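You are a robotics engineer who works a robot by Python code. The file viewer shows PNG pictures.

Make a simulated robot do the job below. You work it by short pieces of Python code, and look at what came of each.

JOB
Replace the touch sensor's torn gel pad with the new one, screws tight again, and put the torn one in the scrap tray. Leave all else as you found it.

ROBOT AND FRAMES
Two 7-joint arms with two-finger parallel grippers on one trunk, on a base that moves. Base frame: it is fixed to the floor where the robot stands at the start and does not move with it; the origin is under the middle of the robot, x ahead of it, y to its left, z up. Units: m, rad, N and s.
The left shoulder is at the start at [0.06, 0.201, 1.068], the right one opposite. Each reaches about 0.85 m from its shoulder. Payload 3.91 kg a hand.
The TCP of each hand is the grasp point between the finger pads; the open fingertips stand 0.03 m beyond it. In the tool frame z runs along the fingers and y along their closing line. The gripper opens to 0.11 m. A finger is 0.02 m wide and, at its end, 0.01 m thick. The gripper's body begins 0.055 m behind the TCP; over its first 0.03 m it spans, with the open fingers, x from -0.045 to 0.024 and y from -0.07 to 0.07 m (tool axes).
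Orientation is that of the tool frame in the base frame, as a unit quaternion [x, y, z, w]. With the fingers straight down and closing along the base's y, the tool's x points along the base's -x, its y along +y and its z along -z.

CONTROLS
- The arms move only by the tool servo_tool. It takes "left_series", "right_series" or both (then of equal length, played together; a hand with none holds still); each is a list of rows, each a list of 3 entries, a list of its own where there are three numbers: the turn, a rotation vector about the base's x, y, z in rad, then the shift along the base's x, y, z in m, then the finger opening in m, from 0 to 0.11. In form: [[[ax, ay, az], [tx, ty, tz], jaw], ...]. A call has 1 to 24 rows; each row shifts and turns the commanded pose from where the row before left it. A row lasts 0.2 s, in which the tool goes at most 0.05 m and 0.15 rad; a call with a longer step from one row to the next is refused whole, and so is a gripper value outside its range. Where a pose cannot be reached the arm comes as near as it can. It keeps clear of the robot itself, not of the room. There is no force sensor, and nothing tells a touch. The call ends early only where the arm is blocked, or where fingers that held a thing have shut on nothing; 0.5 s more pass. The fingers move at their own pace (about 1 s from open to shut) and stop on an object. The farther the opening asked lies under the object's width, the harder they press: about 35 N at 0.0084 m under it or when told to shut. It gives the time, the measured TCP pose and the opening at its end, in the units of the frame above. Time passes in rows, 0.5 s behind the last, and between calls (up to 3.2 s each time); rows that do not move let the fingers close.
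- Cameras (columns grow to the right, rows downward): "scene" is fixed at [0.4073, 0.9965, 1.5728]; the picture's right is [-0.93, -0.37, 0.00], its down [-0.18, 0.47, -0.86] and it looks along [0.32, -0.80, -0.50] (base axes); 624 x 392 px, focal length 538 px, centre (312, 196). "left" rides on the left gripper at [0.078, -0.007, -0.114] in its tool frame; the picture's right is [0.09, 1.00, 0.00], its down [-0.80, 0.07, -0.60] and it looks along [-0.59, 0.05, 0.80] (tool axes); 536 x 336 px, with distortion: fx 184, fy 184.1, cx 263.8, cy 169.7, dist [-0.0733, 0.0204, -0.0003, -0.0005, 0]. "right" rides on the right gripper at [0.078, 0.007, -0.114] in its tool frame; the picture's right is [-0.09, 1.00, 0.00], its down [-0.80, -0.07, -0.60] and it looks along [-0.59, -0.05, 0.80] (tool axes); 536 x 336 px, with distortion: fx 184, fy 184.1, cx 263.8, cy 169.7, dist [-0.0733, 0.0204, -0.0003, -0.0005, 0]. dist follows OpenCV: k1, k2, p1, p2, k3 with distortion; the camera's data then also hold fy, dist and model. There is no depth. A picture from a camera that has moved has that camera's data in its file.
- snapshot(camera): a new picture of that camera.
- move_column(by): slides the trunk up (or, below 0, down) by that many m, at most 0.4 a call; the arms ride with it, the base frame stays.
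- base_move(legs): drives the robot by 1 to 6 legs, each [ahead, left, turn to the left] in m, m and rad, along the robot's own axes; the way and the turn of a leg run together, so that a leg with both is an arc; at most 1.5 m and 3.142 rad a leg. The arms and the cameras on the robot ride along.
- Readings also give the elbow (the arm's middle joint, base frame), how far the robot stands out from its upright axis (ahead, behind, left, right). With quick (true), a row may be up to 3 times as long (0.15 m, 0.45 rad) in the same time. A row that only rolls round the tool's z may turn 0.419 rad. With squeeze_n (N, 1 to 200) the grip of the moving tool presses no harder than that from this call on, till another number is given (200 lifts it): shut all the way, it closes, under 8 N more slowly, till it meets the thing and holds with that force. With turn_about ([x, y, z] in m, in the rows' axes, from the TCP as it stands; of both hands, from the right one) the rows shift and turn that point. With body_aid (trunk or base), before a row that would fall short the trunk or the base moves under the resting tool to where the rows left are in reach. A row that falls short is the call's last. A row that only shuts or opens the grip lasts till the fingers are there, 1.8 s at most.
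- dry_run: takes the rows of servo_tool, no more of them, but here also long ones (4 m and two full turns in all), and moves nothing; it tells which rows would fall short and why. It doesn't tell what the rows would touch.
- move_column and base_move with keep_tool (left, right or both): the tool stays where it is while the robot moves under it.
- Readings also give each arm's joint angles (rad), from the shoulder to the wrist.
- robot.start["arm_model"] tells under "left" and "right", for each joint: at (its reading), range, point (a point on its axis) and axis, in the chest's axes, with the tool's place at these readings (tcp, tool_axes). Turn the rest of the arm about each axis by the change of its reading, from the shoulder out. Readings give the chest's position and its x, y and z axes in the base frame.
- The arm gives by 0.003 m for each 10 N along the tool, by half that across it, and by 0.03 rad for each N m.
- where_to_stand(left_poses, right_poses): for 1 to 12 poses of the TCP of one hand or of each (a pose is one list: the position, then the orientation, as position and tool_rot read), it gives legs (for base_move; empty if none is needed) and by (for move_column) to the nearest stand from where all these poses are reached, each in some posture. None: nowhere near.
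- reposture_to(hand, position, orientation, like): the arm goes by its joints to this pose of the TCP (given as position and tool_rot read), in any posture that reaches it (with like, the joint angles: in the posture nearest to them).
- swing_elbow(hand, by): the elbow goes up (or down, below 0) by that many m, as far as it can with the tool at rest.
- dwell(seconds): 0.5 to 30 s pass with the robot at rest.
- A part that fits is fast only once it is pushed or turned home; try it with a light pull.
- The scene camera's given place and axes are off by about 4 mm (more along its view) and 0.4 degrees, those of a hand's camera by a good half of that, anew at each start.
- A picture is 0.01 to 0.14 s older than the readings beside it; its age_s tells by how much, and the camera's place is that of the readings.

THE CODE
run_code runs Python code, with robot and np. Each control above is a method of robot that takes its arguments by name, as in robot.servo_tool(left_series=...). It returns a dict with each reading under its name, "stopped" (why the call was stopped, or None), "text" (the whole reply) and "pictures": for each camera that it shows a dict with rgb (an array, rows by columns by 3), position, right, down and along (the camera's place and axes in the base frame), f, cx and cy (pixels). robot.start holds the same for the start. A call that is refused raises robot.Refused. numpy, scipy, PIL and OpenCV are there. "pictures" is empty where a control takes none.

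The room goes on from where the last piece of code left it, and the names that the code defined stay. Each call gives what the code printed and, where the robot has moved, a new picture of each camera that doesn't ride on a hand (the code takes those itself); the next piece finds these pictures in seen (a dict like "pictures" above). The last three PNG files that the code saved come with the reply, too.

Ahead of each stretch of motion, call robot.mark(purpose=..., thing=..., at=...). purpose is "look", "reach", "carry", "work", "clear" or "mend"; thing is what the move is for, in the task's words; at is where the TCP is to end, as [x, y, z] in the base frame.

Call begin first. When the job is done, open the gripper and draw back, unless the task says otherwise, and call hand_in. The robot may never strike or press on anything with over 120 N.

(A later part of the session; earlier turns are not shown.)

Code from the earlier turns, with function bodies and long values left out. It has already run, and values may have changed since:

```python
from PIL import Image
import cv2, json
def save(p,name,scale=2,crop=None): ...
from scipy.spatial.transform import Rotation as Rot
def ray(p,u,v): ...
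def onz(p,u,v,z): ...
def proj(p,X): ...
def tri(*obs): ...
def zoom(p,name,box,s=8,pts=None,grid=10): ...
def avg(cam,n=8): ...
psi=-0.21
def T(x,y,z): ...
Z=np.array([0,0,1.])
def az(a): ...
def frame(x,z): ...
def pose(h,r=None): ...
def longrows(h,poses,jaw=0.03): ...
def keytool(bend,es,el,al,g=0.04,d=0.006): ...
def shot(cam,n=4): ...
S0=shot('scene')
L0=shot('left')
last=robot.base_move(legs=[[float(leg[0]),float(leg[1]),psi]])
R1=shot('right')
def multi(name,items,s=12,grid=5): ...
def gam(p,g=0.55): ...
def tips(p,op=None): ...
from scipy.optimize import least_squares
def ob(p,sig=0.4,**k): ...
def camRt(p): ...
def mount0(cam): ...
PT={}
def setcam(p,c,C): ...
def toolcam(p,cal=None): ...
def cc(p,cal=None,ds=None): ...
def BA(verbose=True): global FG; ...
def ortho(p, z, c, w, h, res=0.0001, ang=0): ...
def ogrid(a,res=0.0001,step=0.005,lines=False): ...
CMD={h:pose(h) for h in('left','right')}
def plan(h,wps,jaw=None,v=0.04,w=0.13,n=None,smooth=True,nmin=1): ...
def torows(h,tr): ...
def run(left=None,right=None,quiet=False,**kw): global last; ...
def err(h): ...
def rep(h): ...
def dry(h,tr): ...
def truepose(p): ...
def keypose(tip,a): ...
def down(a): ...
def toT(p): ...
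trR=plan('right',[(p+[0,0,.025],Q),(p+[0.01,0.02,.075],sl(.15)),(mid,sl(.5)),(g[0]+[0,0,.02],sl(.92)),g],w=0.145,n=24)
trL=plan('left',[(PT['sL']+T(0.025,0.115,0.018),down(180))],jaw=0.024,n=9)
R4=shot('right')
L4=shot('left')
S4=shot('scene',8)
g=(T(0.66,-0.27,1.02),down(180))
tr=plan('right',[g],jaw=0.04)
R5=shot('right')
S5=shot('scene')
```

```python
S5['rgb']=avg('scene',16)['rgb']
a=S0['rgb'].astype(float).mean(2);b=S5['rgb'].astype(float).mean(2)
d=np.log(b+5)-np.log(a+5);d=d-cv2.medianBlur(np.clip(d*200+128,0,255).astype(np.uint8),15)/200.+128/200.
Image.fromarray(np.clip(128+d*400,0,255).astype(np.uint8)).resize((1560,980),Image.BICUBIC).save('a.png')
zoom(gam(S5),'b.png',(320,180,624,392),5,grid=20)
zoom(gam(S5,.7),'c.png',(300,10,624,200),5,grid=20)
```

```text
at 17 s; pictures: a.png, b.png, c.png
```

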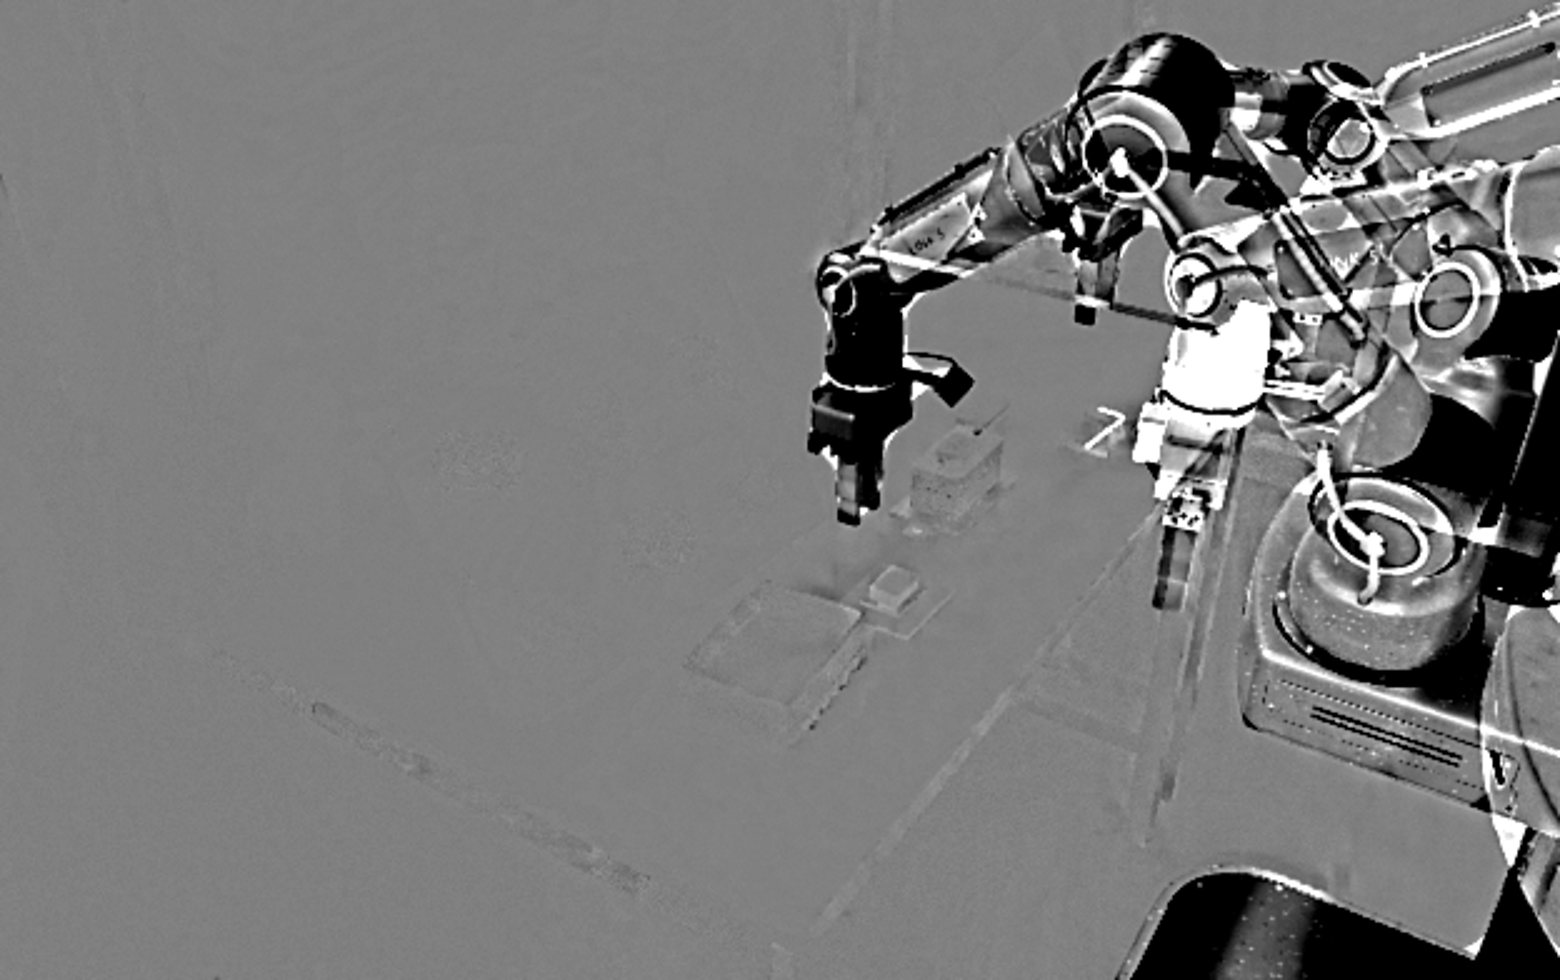

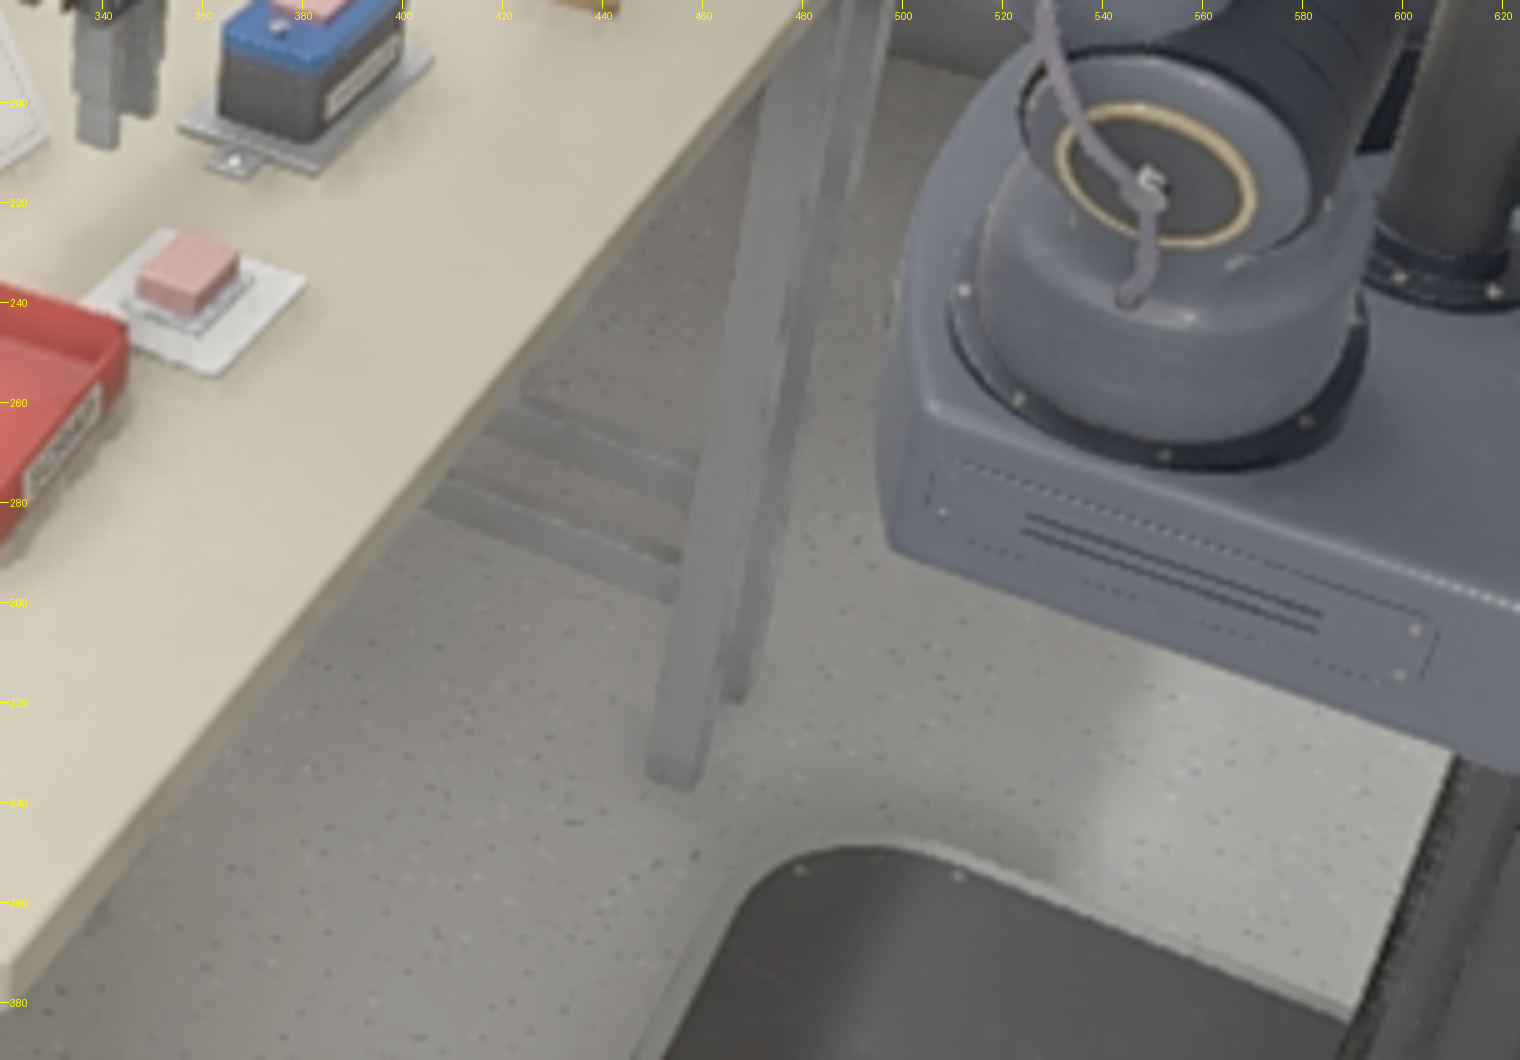

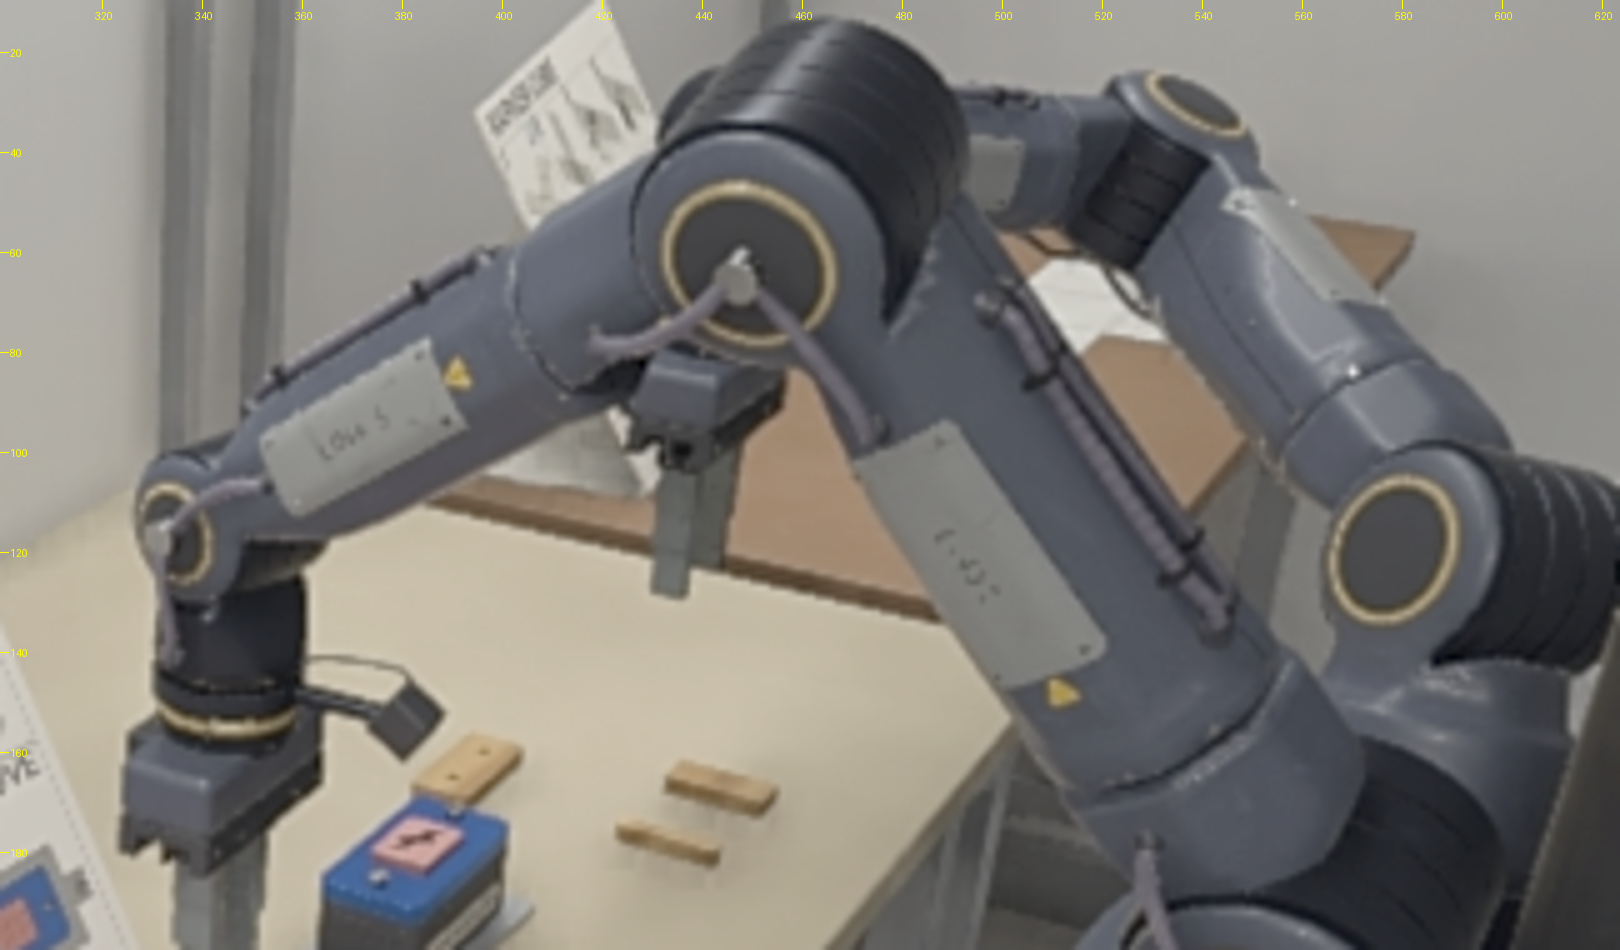

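```python
g=(T(0.48,-0.42,1.04),down(270))
tr=plan('right',[g],jaw=0.11);dry('right',tr)
robot.mark(purpose='mend',thing='dropped hex key',at=g[0].tolist())
run(right=tr)
R6=shot('right',12)
save(gam(R6,.7),'r.png',2.9)
```

```text
every row is in reach
STOP/NOTE None ["right joints allow a turn about the tool's z of: [4.189, -2.269]"]
right t 20.5 [ 0.3797 -0.5115  1.0416] err mm [-2.2 -0.7  1.6] mrad [-1.6 -1.3  7.4] open 0.1098 q [1.691, 0.845, 2.217, 2.253, -0.895, 1.745, -0.796]
at 20 s; pictures: scene, r.png
```

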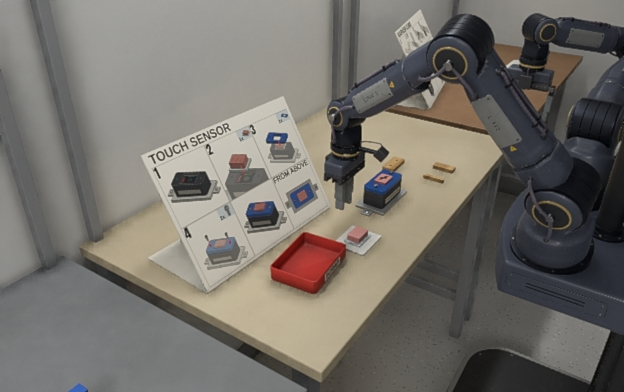

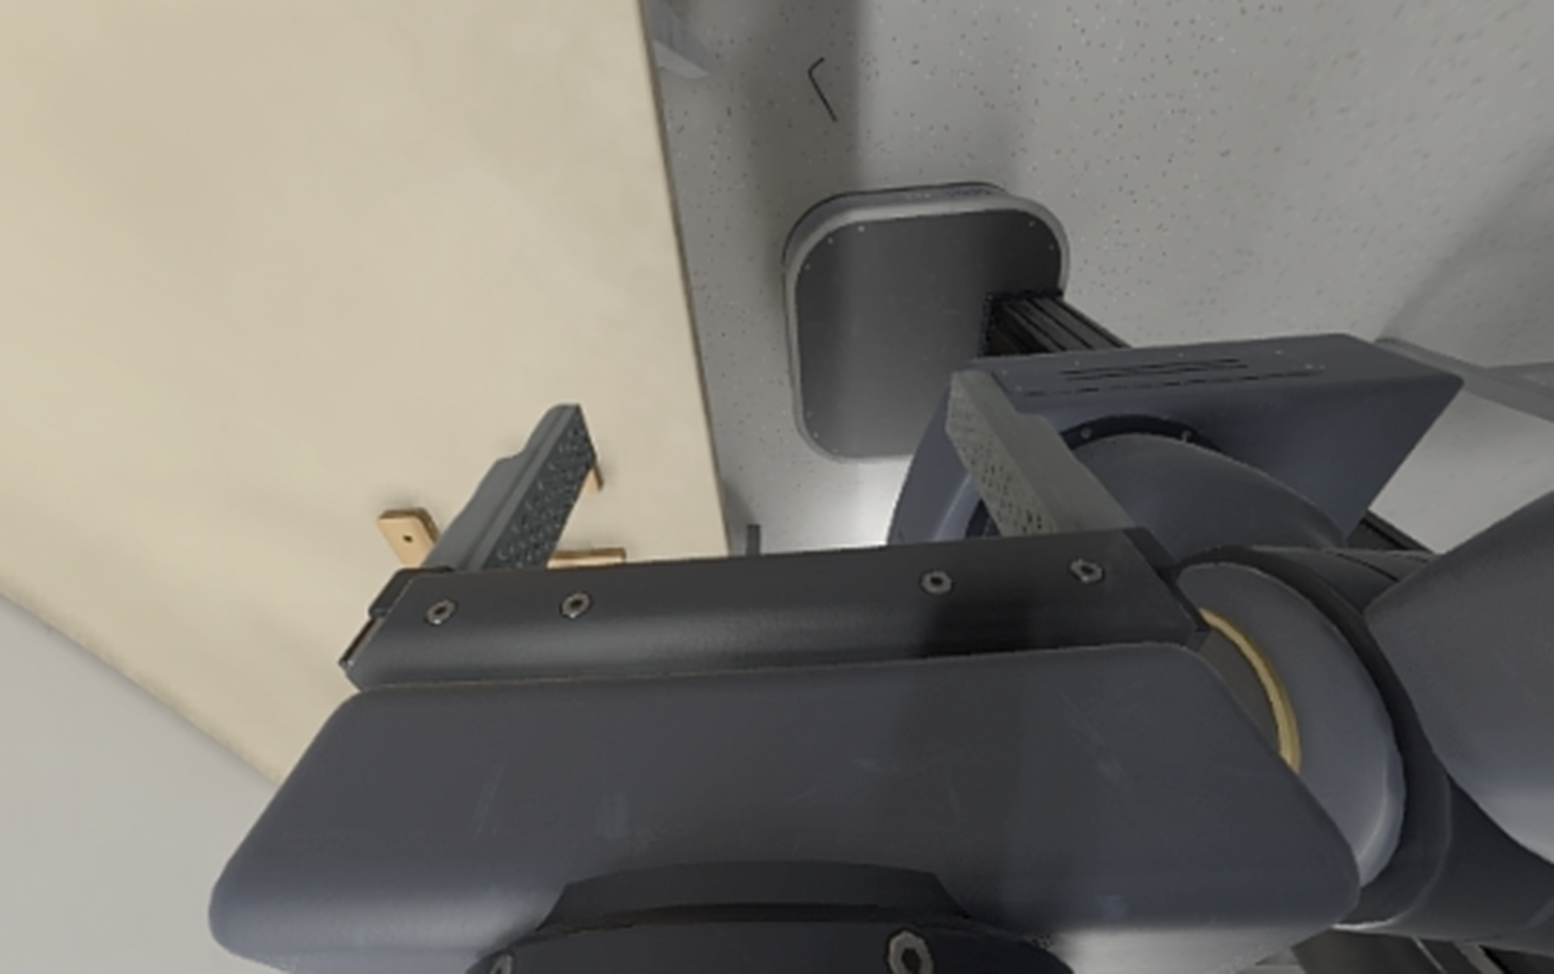

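```python
c6=cc(R6)
for n,(u,v) in dict(short=(284,19.8),bend=(278.5,24.3),long=(288,41.3),leg=(243,25),post=(478,118)).items(): print(n,toT(onz(c6,u,v,0.0025)))
for n,(u,v) in dict(b1=(270,95),b2=(300,66),b3=(340,63),b4=(368,88)).items(): print(n,toT(onz(c6,u,v,0.05)),toT(onz(c6,u,v,0.2)))
for n,(u,v) in dict(ch1=(334,124),ch2=(465,115),ch3=(505,131),ch4=(306,185)).items(): print(n,toT(onz(c6,u,v,0.8)),toT(onz(c6,u,v,0.87)))
cs=cc(S0)
for n,(u,v) in dict(br1=(582,57),br2=(516,138),br3=(345,98),br4=(455,38),g1=(305,391),g2=(68,258),tc=(322,374)).items(): print(n,toT(onz(cs,u,v,0.85)))
c1=cc(R1)
for n,(u,v) in dict(br=(110,59),br2=(0,66),tc=(129,57)).items(): print(n,toT(onz(c1,u,v,0.85)))
c1=cc(L0)
for n,(u,v) in dict(g=(400,198),g2=(535,232)).items(): print(n,toT(onz(c1,u,v,0.85)))
zoom(R6,'a.png',(225,0,325,75),12);zoom(gam(R6),'b.png',(400,0,536,200),6)
print(last['text'])
```

```text
short [ 0.3633 -0.5669  0.0025]
bend [ 0.3915 -0.5504  0.0025]
long [ 0.3448 -0.473   0.0025]
leg [ 0.5705 -0.5624  0.0025]
post [-0.9562  0.0376  0.0025]
b1 [ 0.4579 -0.2161  0.05  ] [ 0.4598 -0.2544  0.2   ]
b2 [ 0.2873 -0.3559  0.05  ] [ 0.3123 -0.3752  0.2   ]
b3 [ 0.0723 -0.3567  0.05  ] [ 0.1264 -0.3759  0.2   ]
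b4 [-0.1108 -0.2171  0.05  ] [-0.0318 -0.2552  0.2   ]
ch1 [ 0.3393 -0.3403  0.8   ] [ 0.3653 -0.3714  0.87  ]
ch2 [ 0.0632 -0.3419  0.8   ] [ 0.1436 -0.3727  0.87  ]
ch3 [-0.0475 -0.297   0.8   ] [ 0.0546 -0.3367  0.87  ]
ch4 [ 0.3887 -0.1778  0.8   ] [ 0.405  -0.2409  0.87  ]
br1 [ 0.5192 -1.7628  0.85  ]
br2 [ 0.5197 -0.6421  0.85  ]
br3 [ 1.1694 -0.6535  0.85  ]
br4 [ 1.1483 -1.767   0.85  ]
g1 [0.5269 0.5678 0.85  ]
g2 [1.163  0.5605 0.85  ]
tc [0.5227 0.5228 0.85  ]
br [ 0.5276 -0.6444  0.85  ]
br2 [ 0.525  -0.8107  0.85  ]
tc [ 0.528  -0.6148  0.85  ]
g [0.5273 0.5543 0.85  ]
g2 [0.5242 1.0358 0.85  ]
t: 20.5
left_position: [0.7355, -0.0466, 0.934]
left_tool_rot: [0.103, 0.995, 0.003, -0.001]
left_opening: 0.0244
left_joint angles: [-0.066, 0.656, -0.08, 1.585, -0.38, 0.939, 0.225]
left_elbow: [0.5041, 0.0577, 1.3249]
right_position: [0.3797, -0.5115, 1.0416]
right_tool_rot: [-0.632, 0.775, -0.001, 0.0]
right_opening: 0.1098
right_joint angles: [1.691, 0.845, 2.217, 2.253, -0.895, 1.745, -0.796]
right_elbow: [0.1201, -0.6752, 1.1922]
right joints allow a turn about the tool's z of: [4.189, -2.269]
trunk travel left (down, up): [-0.512, 0.078]
robot x, y, heading: [0.1922, -0.1631, -0.198]
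stands out: [0.562, 0.287, 0.343, 0.595]
chest position: [0.192, -0.1663, 1.0669]
chest axes: [[0.981, -0.1941, -0.0015], [0.1941, 0.981, 0.0006], [0.0014, -0.0009, 1.0]]
at 20 s; pictures: a.png, b.png
```

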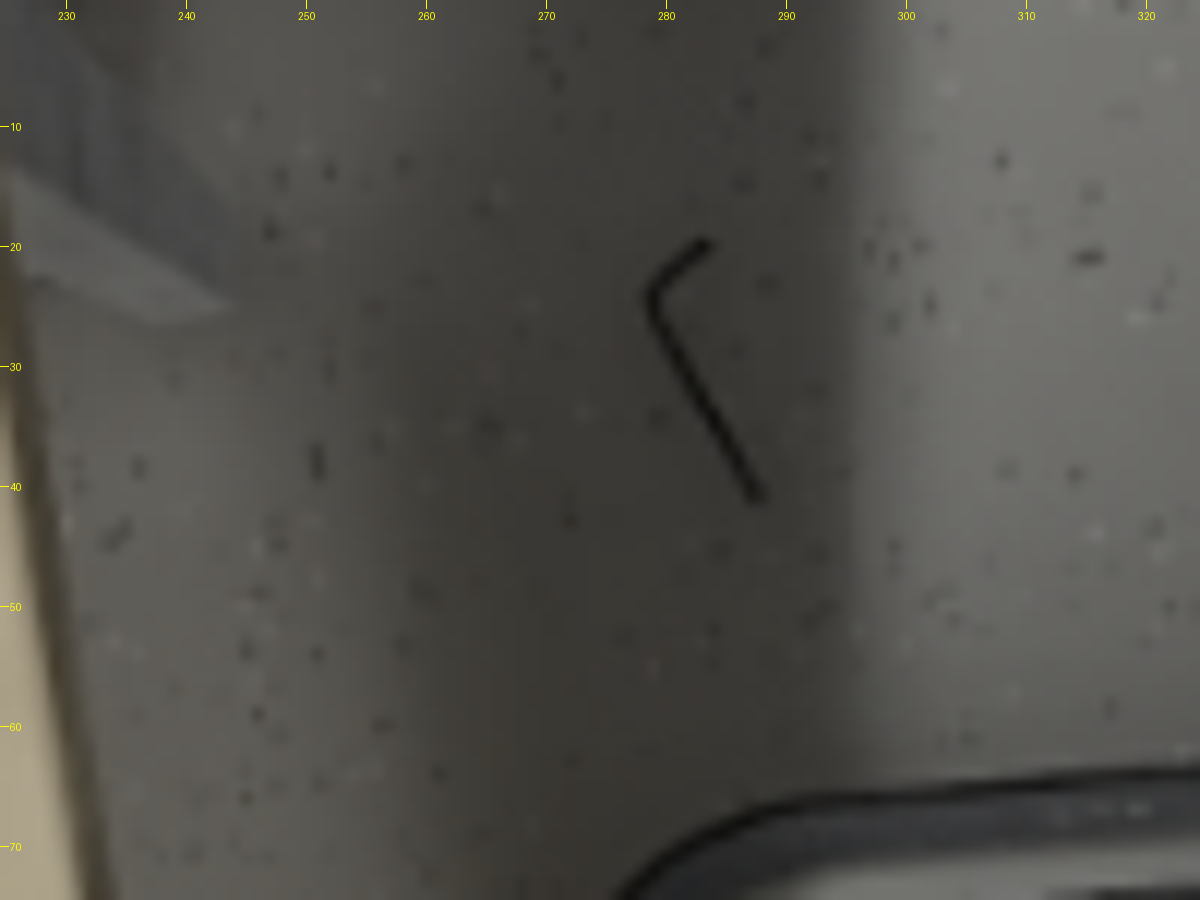

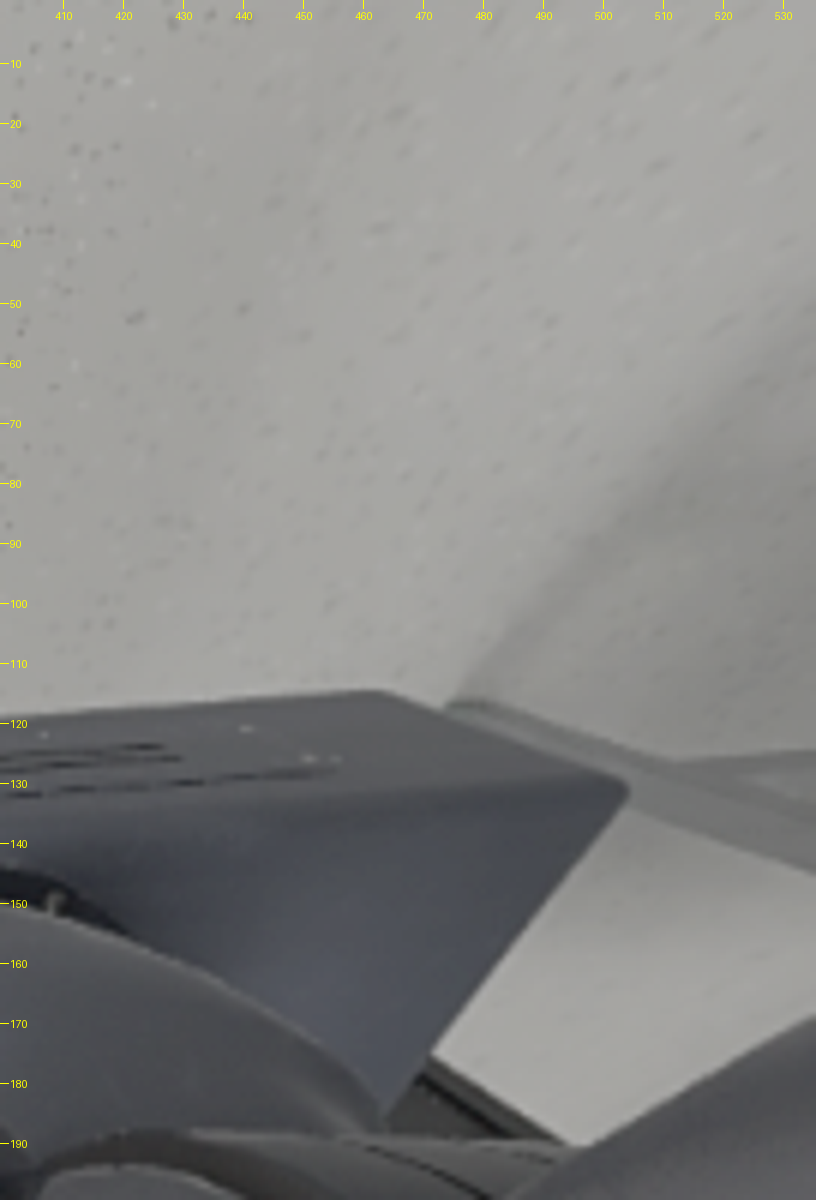

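```python
kb=onz(c6,278.2,23.9,0.0025);kl=onz(c6,287.8,41.3,0.0025);elf=(kl-kb)/np.linalg.norm(kl-kb)
gp=kb+0.055*elf;gp[2]=0.03;Qf=frame(-elf,-Z);print(gp,toT(gp),np.degrees(np.arctan2(elf[1],elf[0])-psi))
print(robot.where_to_stand(left_poses=[[*gp,*Qf.as_quat()]])['text'])
AM=robot.start['arm_model']
def fk(h,q):
    m=AM[h];Rm=np.eye(3);t=np.zeros(3);pts=[]
    for i in range(7):
        pt=np.array(m['point'][i]);ax=np.array(m['axis'][i]);pts.append(Rm@pt+t)
        Ri=Rot.from_rotvec(ax/np.linalg.norm(ax)*(q[i]-m['at'][i])).as_matrix()
        t=t+Rm@(pt-Ri@pt);Rm=Rm@Ri
    return Rm@np.array(m['tcp'])+t,Rot.from_matrix(Rm@np.array(m['tool_axes']).T),np.array(pts)
def ik(h,p,Q,q0,wq=0.003):
    lo,hi=np.array(AM[h]['range']).T;q0=np.clip(q0,lo+.01,hi-.01)
    def f(q):
        a,A,_=fk(h,q);return np.concatenate([a-p,.2*(A*Q.inv()).as_rotvec(),wq*(q-q0)*[1,1,1,1,1,1,.05]])
    s=least_squares(f,q0,bounds=(lo,hi));return s.x,np.linalg.norm(s.fun[:6])
for by in(-.4,-.5):
  for rel in[(0.42,.15),(0.46,.15)]:
    q,e=ik('left',np.array([*rel,0.03-(1.067+by)]),frame(az(np.radians(-29)),-Z),np.array([0,1.5,0,1,0,.5,-2.]));print(by,rel,q,e,fk('left',q)[2][3])
    q,e=ik('left',np.array([*rel,0.03-(1.067+by)]),frame(az(np.radians(-29)),-Z),np.array([0,1.5,0,1,0,.5,2.]));print(by,rel,q,e,fk('left',q)[2][3])
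```

```text
[ 0.2515 -0.5699  0.03  ] [ 0.3648 -0.505   0.03  ] 120.772118712758
legs: [[-0.225, -0.375, 0.0]]
by: -0.5
-0.4 (0.42, 0.15) [ 0.0922  1.9473 -0.25    1.0292 -0.6534  0.1958 -3.002 ] 6.355375719632683e-05 [ 0.3716  0.1864 -0.126 ]
-0.4 (0.42, 0.15) [ 0.0138  1.9703 -0.363   1.029  -0.0849  0.1654  2.8446] 4.058960016021802e-05 [ 0.3699  0.1608 -0.1243]
-0.4 (0.46, 0.15) [ 0.2219  1.9627 -0.0385  0.8511 -0.9022  0.3967 -3.002 ] 0.0002533285077662094 [ 0.3633  0.2222 -0.1442]
-0.4 (0.46, 0.15) [ 0.0553  1.9923 -0.3377  0.8496 -0.1367  0.3119  2.849 ] 3.206294614805626e-05 [ 0.3665  0.1704 -0.135 ]
-0.5 (0.42, 0.15) [-0.0672  1.6662 -0.295   1.4168 -0.556   0.1049 -3.002 ] 5.778395009713272e-05 [ 0.3941  0.1696 -0.0217]
-0.5 (0.42, 0.15) [-0.1082  1.6797 -0.3449  1.4168 -0.0423  0.0907  2.816 ] 5.837297952887945e-05 [ 0.3924  0.1552 -0.0213]
-0.5 (0.46, 0.15) [ 0.0241  1.6616 -0.1885  1.2683 -0.6694  0.2646 -3.002 ] 5.59533193554245e-05 [ 0.3949  0.199  -0.0309]
-0.5 (0.46, 0.15) [-0.077   1.6883 -0.3292  1.268  -0.0959  0.2215  2.8398] 4.377657652763729e-05 [ 0.3931  0.164  -0.0276]
at 20 s; pictures: scene
```

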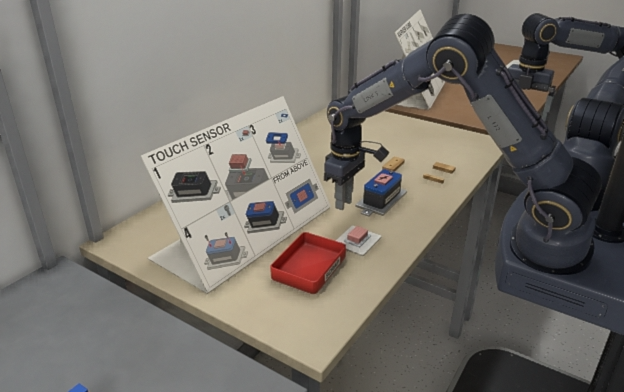

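```python
def sync():
    for h in CMD: CMD[h]=pose(h)
robot.mark(purpose='mend',thing='dropped hex key',at=gp.tolist())
last=robot.base_move(legs=[[-0.25,0,0],[-0.08,-0.53,0]]);sync()
print(last['text']);print(toT(pose('left')[0]),toT(pose('right')[0]),toT([*last['robot x, y, heading'][:2],0]))
L6=shot('left');R7=shot('right');save(L6,'l.png',2);save(R7,'r.png',2)
```

```text
t: 25.1
left_position: [0.3072, -0.5076, 0.9342]
left_tool_rot: [0.099, 0.995, 0.002, -0.001]
left_opening: 0.0244
left_joint angles: [-0.066, 0.656, -0.082, 1.585, -0.38, 0.937, 0.225]
left_elbow: [0.0748, -0.4048, 1.3255]
right_position: [-0.0454, -0.9745, 1.0422]
right_tool_rot: [-0.633, 0.774, -0.002, -0.001]
right_opening: 0.1098
right_joint angles: [1.693, 0.843, 2.218, 2.253, -0.895, 1.747, -0.794]
right_elbow: [-0.3042, -1.1423, 1.1935]
trunk travel left (down, up): [-0.512, 0.078]
robot x, y, heading: [-0.2407, -0.6323, -0.187]
stands out: [0.562, 0.287, 0.344, 0.594]
chest position: [-0.2362, -0.6311, 1.0674]
chest axes: [[0.982, -0.1889, -0.0015], [0.1889, 0.982, 0.0001], [0.0015, -0.0004, 1.0]]
[ 0.4063 -0.4324  0.9342] [ 0.1587 -0.9626  1.0422] [-0.1036 -0.6686  0.    ]
at 25 s; pictures: scene, l.png, r.png
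```

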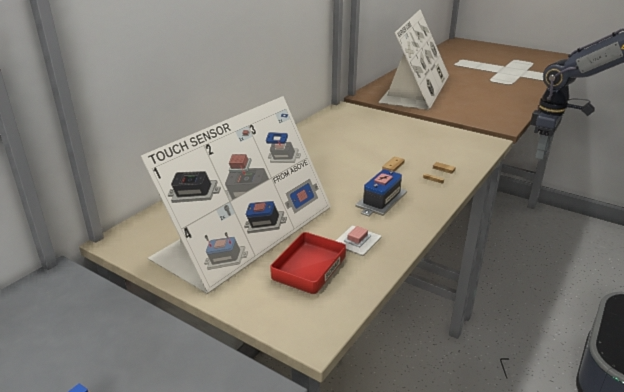

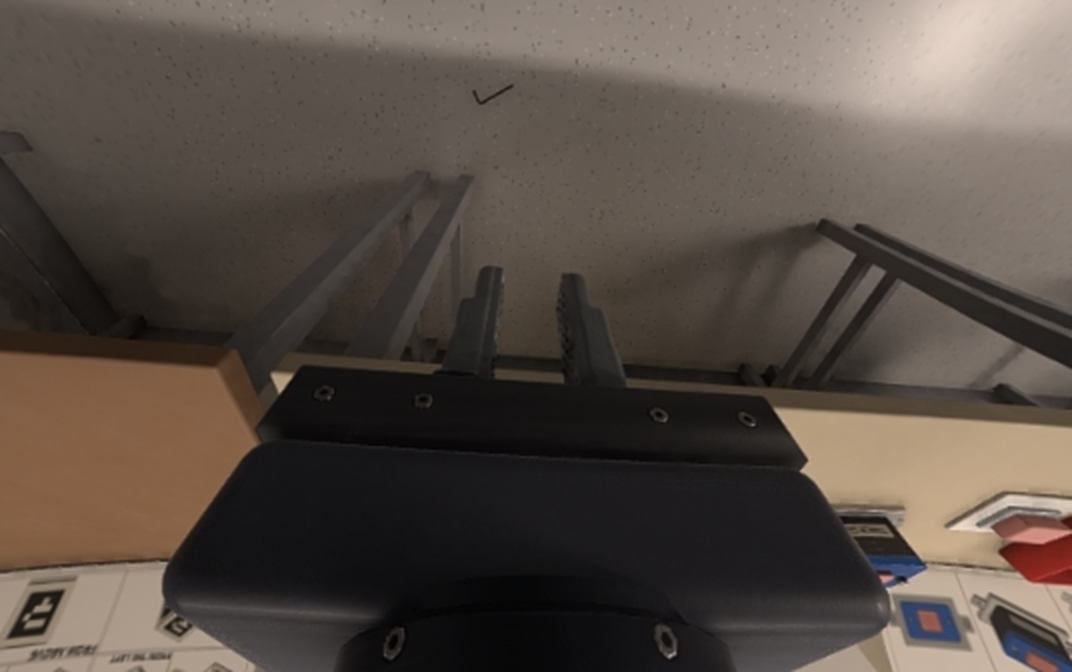

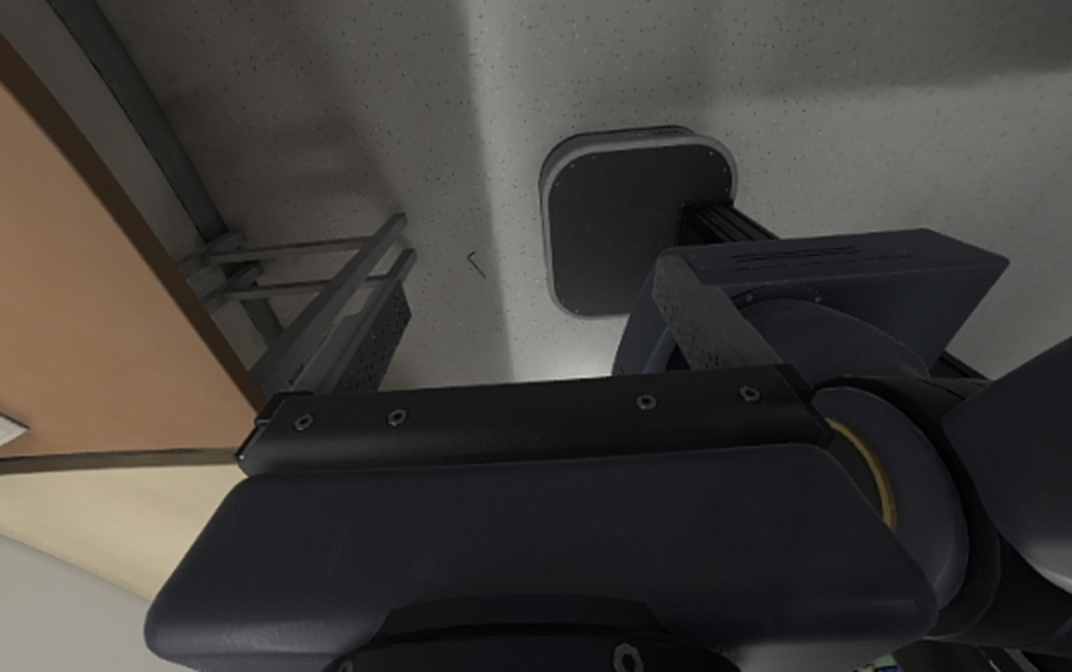

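```python
last=robot.move_column(by=-0.4);print(last['stopped'])
last=robot.move_column(by=-0.1);sync();print(last['text'])
kb,e1=tri((cc(L6),239.5,52.3),(cc(R7),233.7,128.5));kl,e2=tri((cc(L6),256.3,42.3),(cc(R7),243,138.3));print(kb,kl,e1,e2)
kb=onz(cc(L6),239.5,52.3,.0025);kl=onz(cc(L6),256.3,42.3,.0025);elf=(kl-kb)/np.linalg.norm(kl-kb);print(kb,kl,np.degrees(np.arctan2(elf[1],elf[0])-psi))
gp=kb+0.055*elf;gp[2]=0.03;Qf=frame(-elf,-Z)
def hand_poses(bend,a,g=0.055,back=0):
    el=az(np.radians(a)+psi);es=az(np.radians(a+90)+psi)
    Lp=(bend+g*el+0.0275*Z,frame(-el,-Z));Rp=(bend+0.005*el-(0.009+back)*es,frame(-el,es))
    return Lp,Rp
for hz,a in((0.25,-10),(0.32,-10)):
  Lp,Rp=hand_poses(T(0.31,-0.58,hz),a);_,Rq=hand_poses(T(0.31,-0.58,hz),a,back=.06)
  pl=[(gp+[0,0,.06],Qf),(gp,Qf),(gp+[0,0,.06],Qf),Lp,Lp];pr=[Rq]*4+[Rp];pr[0]=pr[1]=pr[2]=CMD['right']
  print(robot.dry_run(left_series=longrows('left',pl,0.005),right_series=longrows('right',pr,0.016))['text'])
```

```text
None
t: 32.1
left_position: [0.3064, -0.508, 0.4351]
left_tool_rot: [0.1, 0.995, 0.002, 0.0]
left_opening: 0.0244
left_joint angles: [-0.066, 0.656, -0.082, 1.583, -0.38, 0.939, 0.223]
left_elbow: [0.0756, -0.4031, 0.8234]
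right_position: [-0.0483, -0.9752, 0.5438]
right_tool_rot: [-0.633, 0.774, -0.002, 0.0]
right_opening: 0.1098
right_joint angles: [1.693, 0.841, 2.22, 2.251, -0.894, 1.747, -0.794]
right_elbow: [-0.3084, -1.1408, 0.6945]
trunk travel left (down, up): [-0.012, 0.578]
robot x, y, heading: [-0.2407, -0.6322, -0.187]
stands out: [0.562, 0.287, 0.343, 0.594]
chest position: [-0.2366, -0.631, 0.569]
chest axes: [[0.982, -0.1889, -0.0014], [0.1889, 0.982, 0.0006], [0.0013, -0.0008, 1.0]]
[ 0.271  -0.6229  0.0063] [ 0.2381 -0.5354  0.0029] [0.0015, 0.0015] [0.0023, 0.0023]
[ 0.2724 -0.624   0.0025] [ 0.2401 -0.5365  0.0025] 122.3117324493393
every row is in reach
every row is in reach
at 32 s; pictures: scene
```

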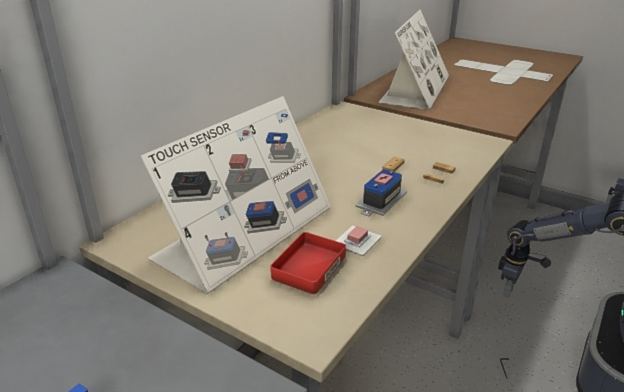

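```python
HB=T(0.31,-0.58,0.25)
_,Rq=hand_poses(HB,-10,back=.12)
trL=plan('left',[(gp+[0,0,.025],Qf)],jaw=0.02);trR=plan('right',[Rq],jaw=0.018)
N=max(len(trL),len(trR));trL=plan('left',[(gp+[0,0,.025],Qf)],jaw=0.02,n=N);trR=plan('right',[Rq],jaw=0.018,n=N)
print(robot.dry_run(left_series=torows('left',trL),right_series=torows('right',trR))['text'])
run(left=trL,right=trR)
L7=shot('left');R8=shot('right');save(L7,'l.png',2.5);save(R8,'r.png',2)
```

```text
every row is in reach
STOP/NOTE None ["left joints allow a turn about the tool's z of: [6.109, -1.571]", "right joints allow a turn about the tool's z of: [4.538, -2.618]"]
left t 37.1 [ 0.2523 -0.5731  0.0523] err mm [-1.1 -0.7 -2.7] mrad [ 4.9 -3.4 -1.3] open 0.0202 q [-0.188, 1.663, -0.456, 1.307, 0.431, 0.262, 1.908]
right t 37.1 [ 0.1373 -0.7518  0.247 ] err mm [-1.2  1.5 -3. ] mrad [0.5 2.8 0.3] open 0.0178 q [1.368, 1.977, 0.963, 1.679, -0.504, 0.728, -0.438]
at 37 s; pictures: scene, l.png, r.png
```

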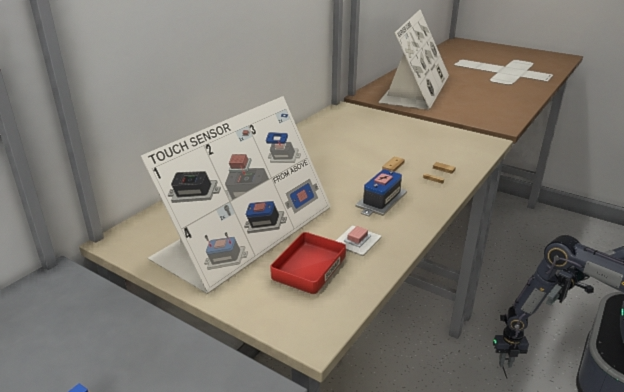

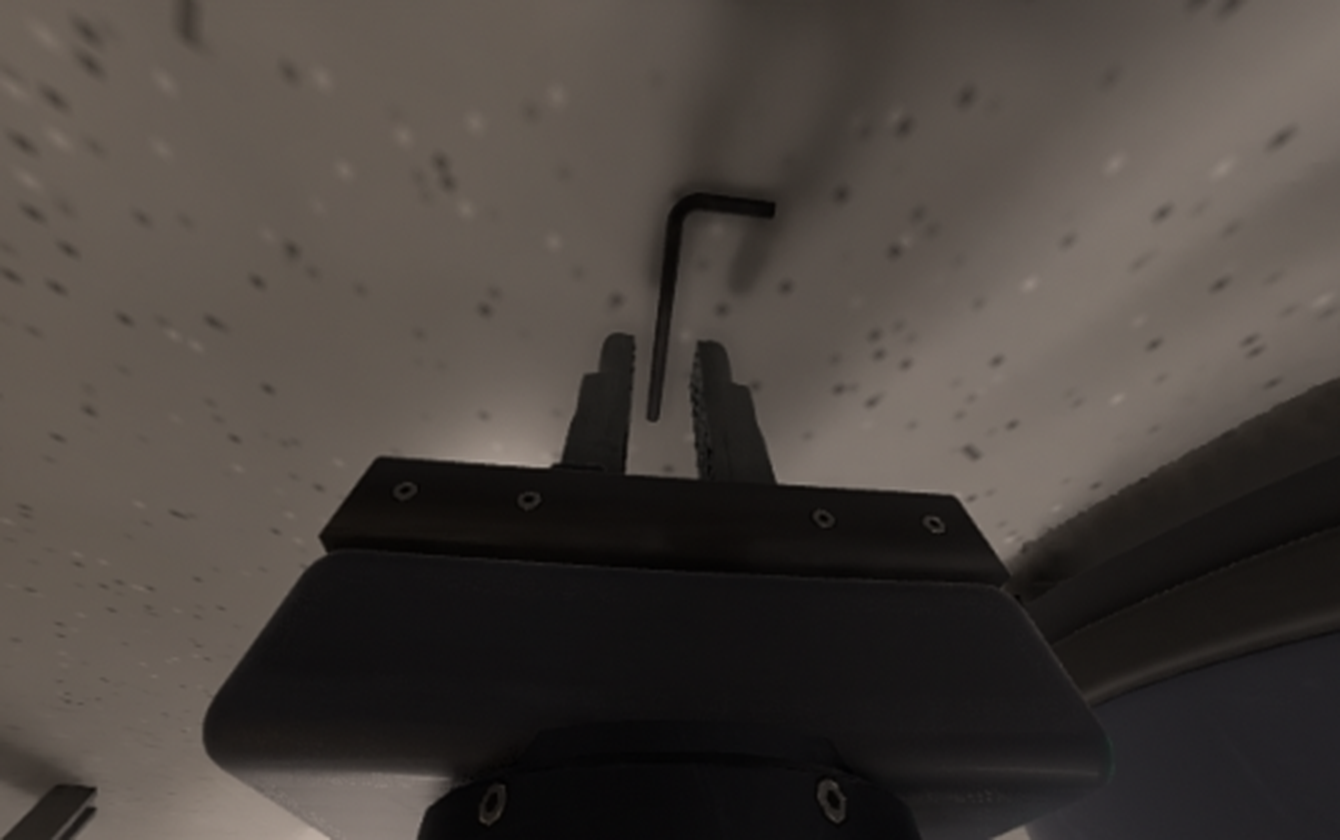

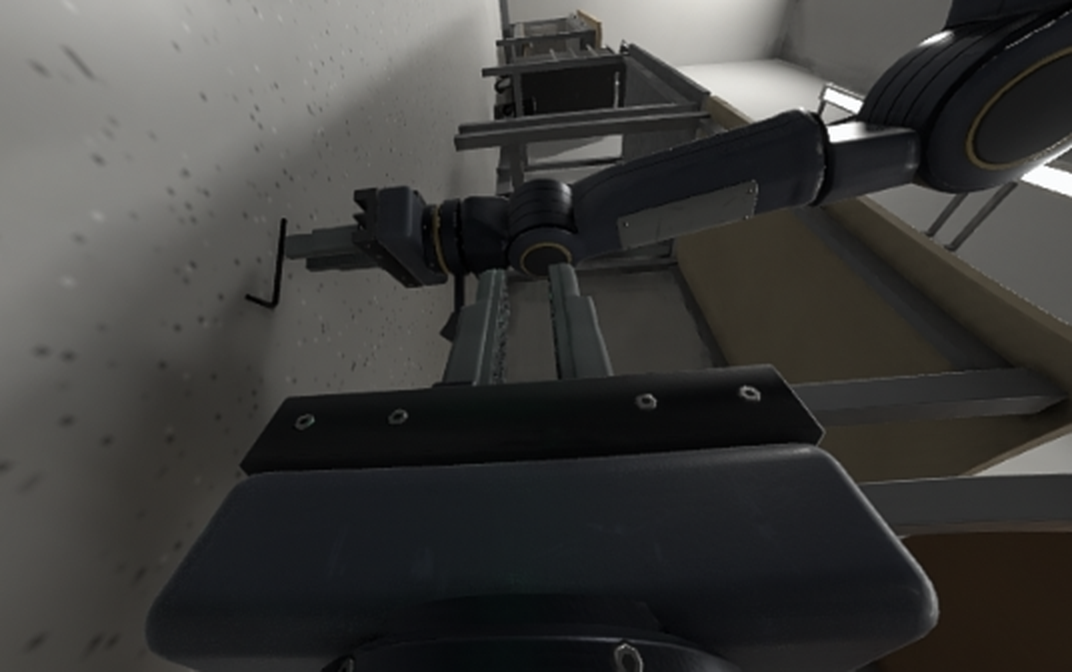

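```python
from scipy.ndimage import map_coordinates
def gray(p): return p['rgb'].astype(float).mean(2)
def cline(p,a,b,n=12,hw=6):
    g=gray(p);a=np.array(a,float);b=np.array(b,float);d=(b-a)/np.linalg.norm(b-a);nn=np.array([-d[1],d[0]]);s=np.arange(-hw,hw+.01,.1);out=[];ws=[]
    for t in np.linspace(0,1,n):
        c=a+(b-a)*t
        pr=np.mean([map_coordinates(g,[c[1]+k*d[1]+s*nn[1],c[0]+k*d[0]+s*nn[0]],order=3) for k in(-1,0,1)],0)
        gr=np.gradient(pr);m=len(s)//2;i=np.argmin(gr[:m]);j=m+np.argmax(gr[m:])
        out.append(c+nn*(s[i]+s[j])/2);ws.append(s[j]-s[i])
    return np.array(out),np.array(ws)
zoom(gam(L7),'a.png',(240,65,325,180),10,grid=5)
t,Q=pose('left')
lp,w=cline(L7,(270,95),(261.6,164));sp,w2=cline(L7,(283,80.6),(306,83.5),6)
lt=Q.inv().apply(np.array([onz(cc(L7),*u,.0025) for u in lp])-t);st=Q.inv().apply(np.array([onz(cc(L7),*u,.0025) for u in list(sp)+[(310,84),(261.1,167.7)]])-t)
print(lt,st,w,w2,np.polyfit(lt[:,0],lt[:,1],1))
```

```text
[[ 0.0382  0.0001  0.0497]
 [ 0.0327  0.0001  0.0497]
 [ 0.0271 -0.      0.0497]
 [ 0.0212 -0.0003  0.0497]
 [ 0.0151 -0.0003  0.0498]
 [ 0.0087 -0.0004  0.0498]
 [ 0.0021 -0.0006  0.0498]
 [-0.0048 -0.0007  0.0498]
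 [-0.012  -0.0008  0.0498]
 [-0.0195 -0.0008  0.0499]
 [-0.0274 -0.0009  0.0499]
 [-0.0356 -0.001   0.0499]] [[ 0.0509  0.0107  0.0496]
 [ 0.0509  0.0146  0.0496]
 [ 0.0508  0.0185  0.0495]
 [ 0.0509  0.0224  0.0495]
 [ 0.0507  0.0264  0.0495]
 [ 0.0507  0.0303  0.0495]
 [ 0.0506  0.0338  0.0495]
 [-0.0408 -0.0004  0.0499]] [6.5 6.2 6.  5.9 5.6 5.6 5.8 5.8 5.4 5.6 5.5 5.1] [7.2 7.  6.5 7.  7.  6.6] [ 0.0153 -0.0005]
at 37 s; pictures: a.png
```

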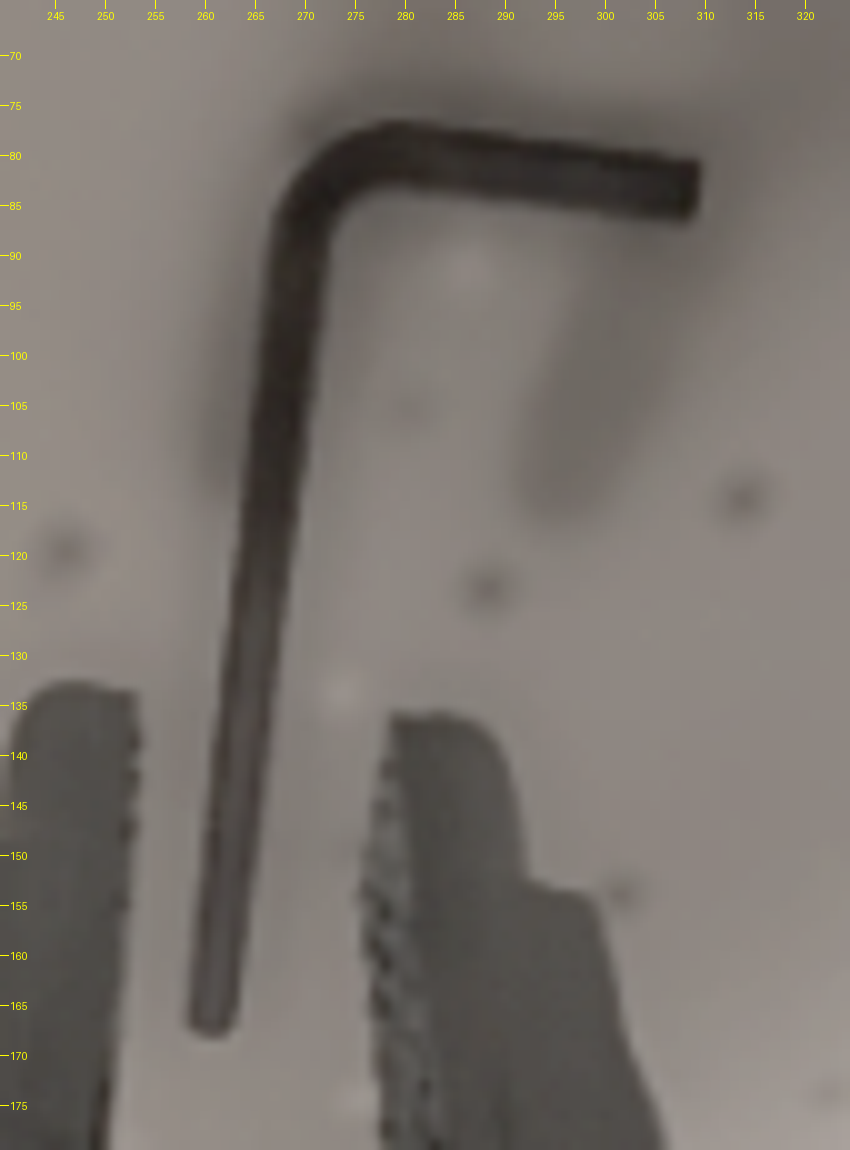

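```python
p,Q=CMD['left']
run(left=plan('left',[(p+Q.apply([0,-0.0005,0])-[0,0,0.0228],Rot.from_rotvec([-.004,.003,0])*Q*Rot.from_rotvec([0,0,.013]))],v=0.008,jaw=0.014))
L8=shot('left',8);R9=shot('right')
def vo(p0,p1,z,mask=None,pts=None,ds0=None,show=False):
    # direct alignment over plane z: returns ds of p1 given p0
    c0=cc(p0,ds=ds0)
    def prep(p):
        g=np.log(gray(p)+8);return cv2.GaussianBlur(g,(0,0),1.0)-cv2.GaussianBlur(g,(0,0),4)
    g0,g1=prep(p0),prep(p1);gm=np.hypot(*np.gradient(g0))*mask
    vv,uu=np.nonzero(gm>np.quantile(gm[mask>0],.85))
    K=np.array([[p0['f'],0,p0['cx']],[0,p0['fy'],p0['cy']],[0,0,1]])
    xy=cv2.undistortPointsIter(np.stack([uu,vv],1)[:,None].astype(float),K,np.array(p0['dist']),None,None,(3,100,1e-9))[:,0]
    d=xy[:,:1]*c0['right']+xy[:,1:]*c0['down']+c0['along'];X=c0['position']+d*((z-c0['position'][2])/d[:,2:])
    def f(x):
        uv=proj(cc(p1,ds=x),X);ok=map_coordinates(mask.astype(float),[uv[:,1],uv[:,0]],order=1)
        return (map_coordinates(g1,[uv[:,1],uv[:,0]],order=1)-g0[vv,uu])*ok
    s=least_squares(f,np.zeros(6),x_scale=1e-3,diff_step=None,loss='soft_l1',f_scale=.01);return s.x,np.std(s.fun)/np.std(g0[vv,uu])
m=np.zeros((336,536));m[5:125,5:531]=1;m[125:175,5:531]=1;m[175:280,5:70]=1;m[60:180,215:330]=0
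print(vo(L7,L8,0,m))
zoom(gam(L8),'a.png',(225,65,335,185),9,grid=5);zoom(gam(R9),'b.png',(105,95,185,165),12,grid=5)
```

```text
STOP/NOTE None ["left joints allow a turn about the tool's z of: [5.934, -1.571]"]
left t 38.7 [ 0.254  -0.5725  0.0326] err mm [ 0.2 -0.3  0.4] mrad [-1.4  3.3  4.5] open 0.0141 q [-0.155, 1.721, -0.454, 1.227, 0.429, 0.279, 1.897]
(array([ 0.0004, -0.0008, -0.0015,  0.0005, -0.0015, -0.0012]), np.float64(0.09475598674431576))
at 39 s; pictures: scene, a.png, b.png
```

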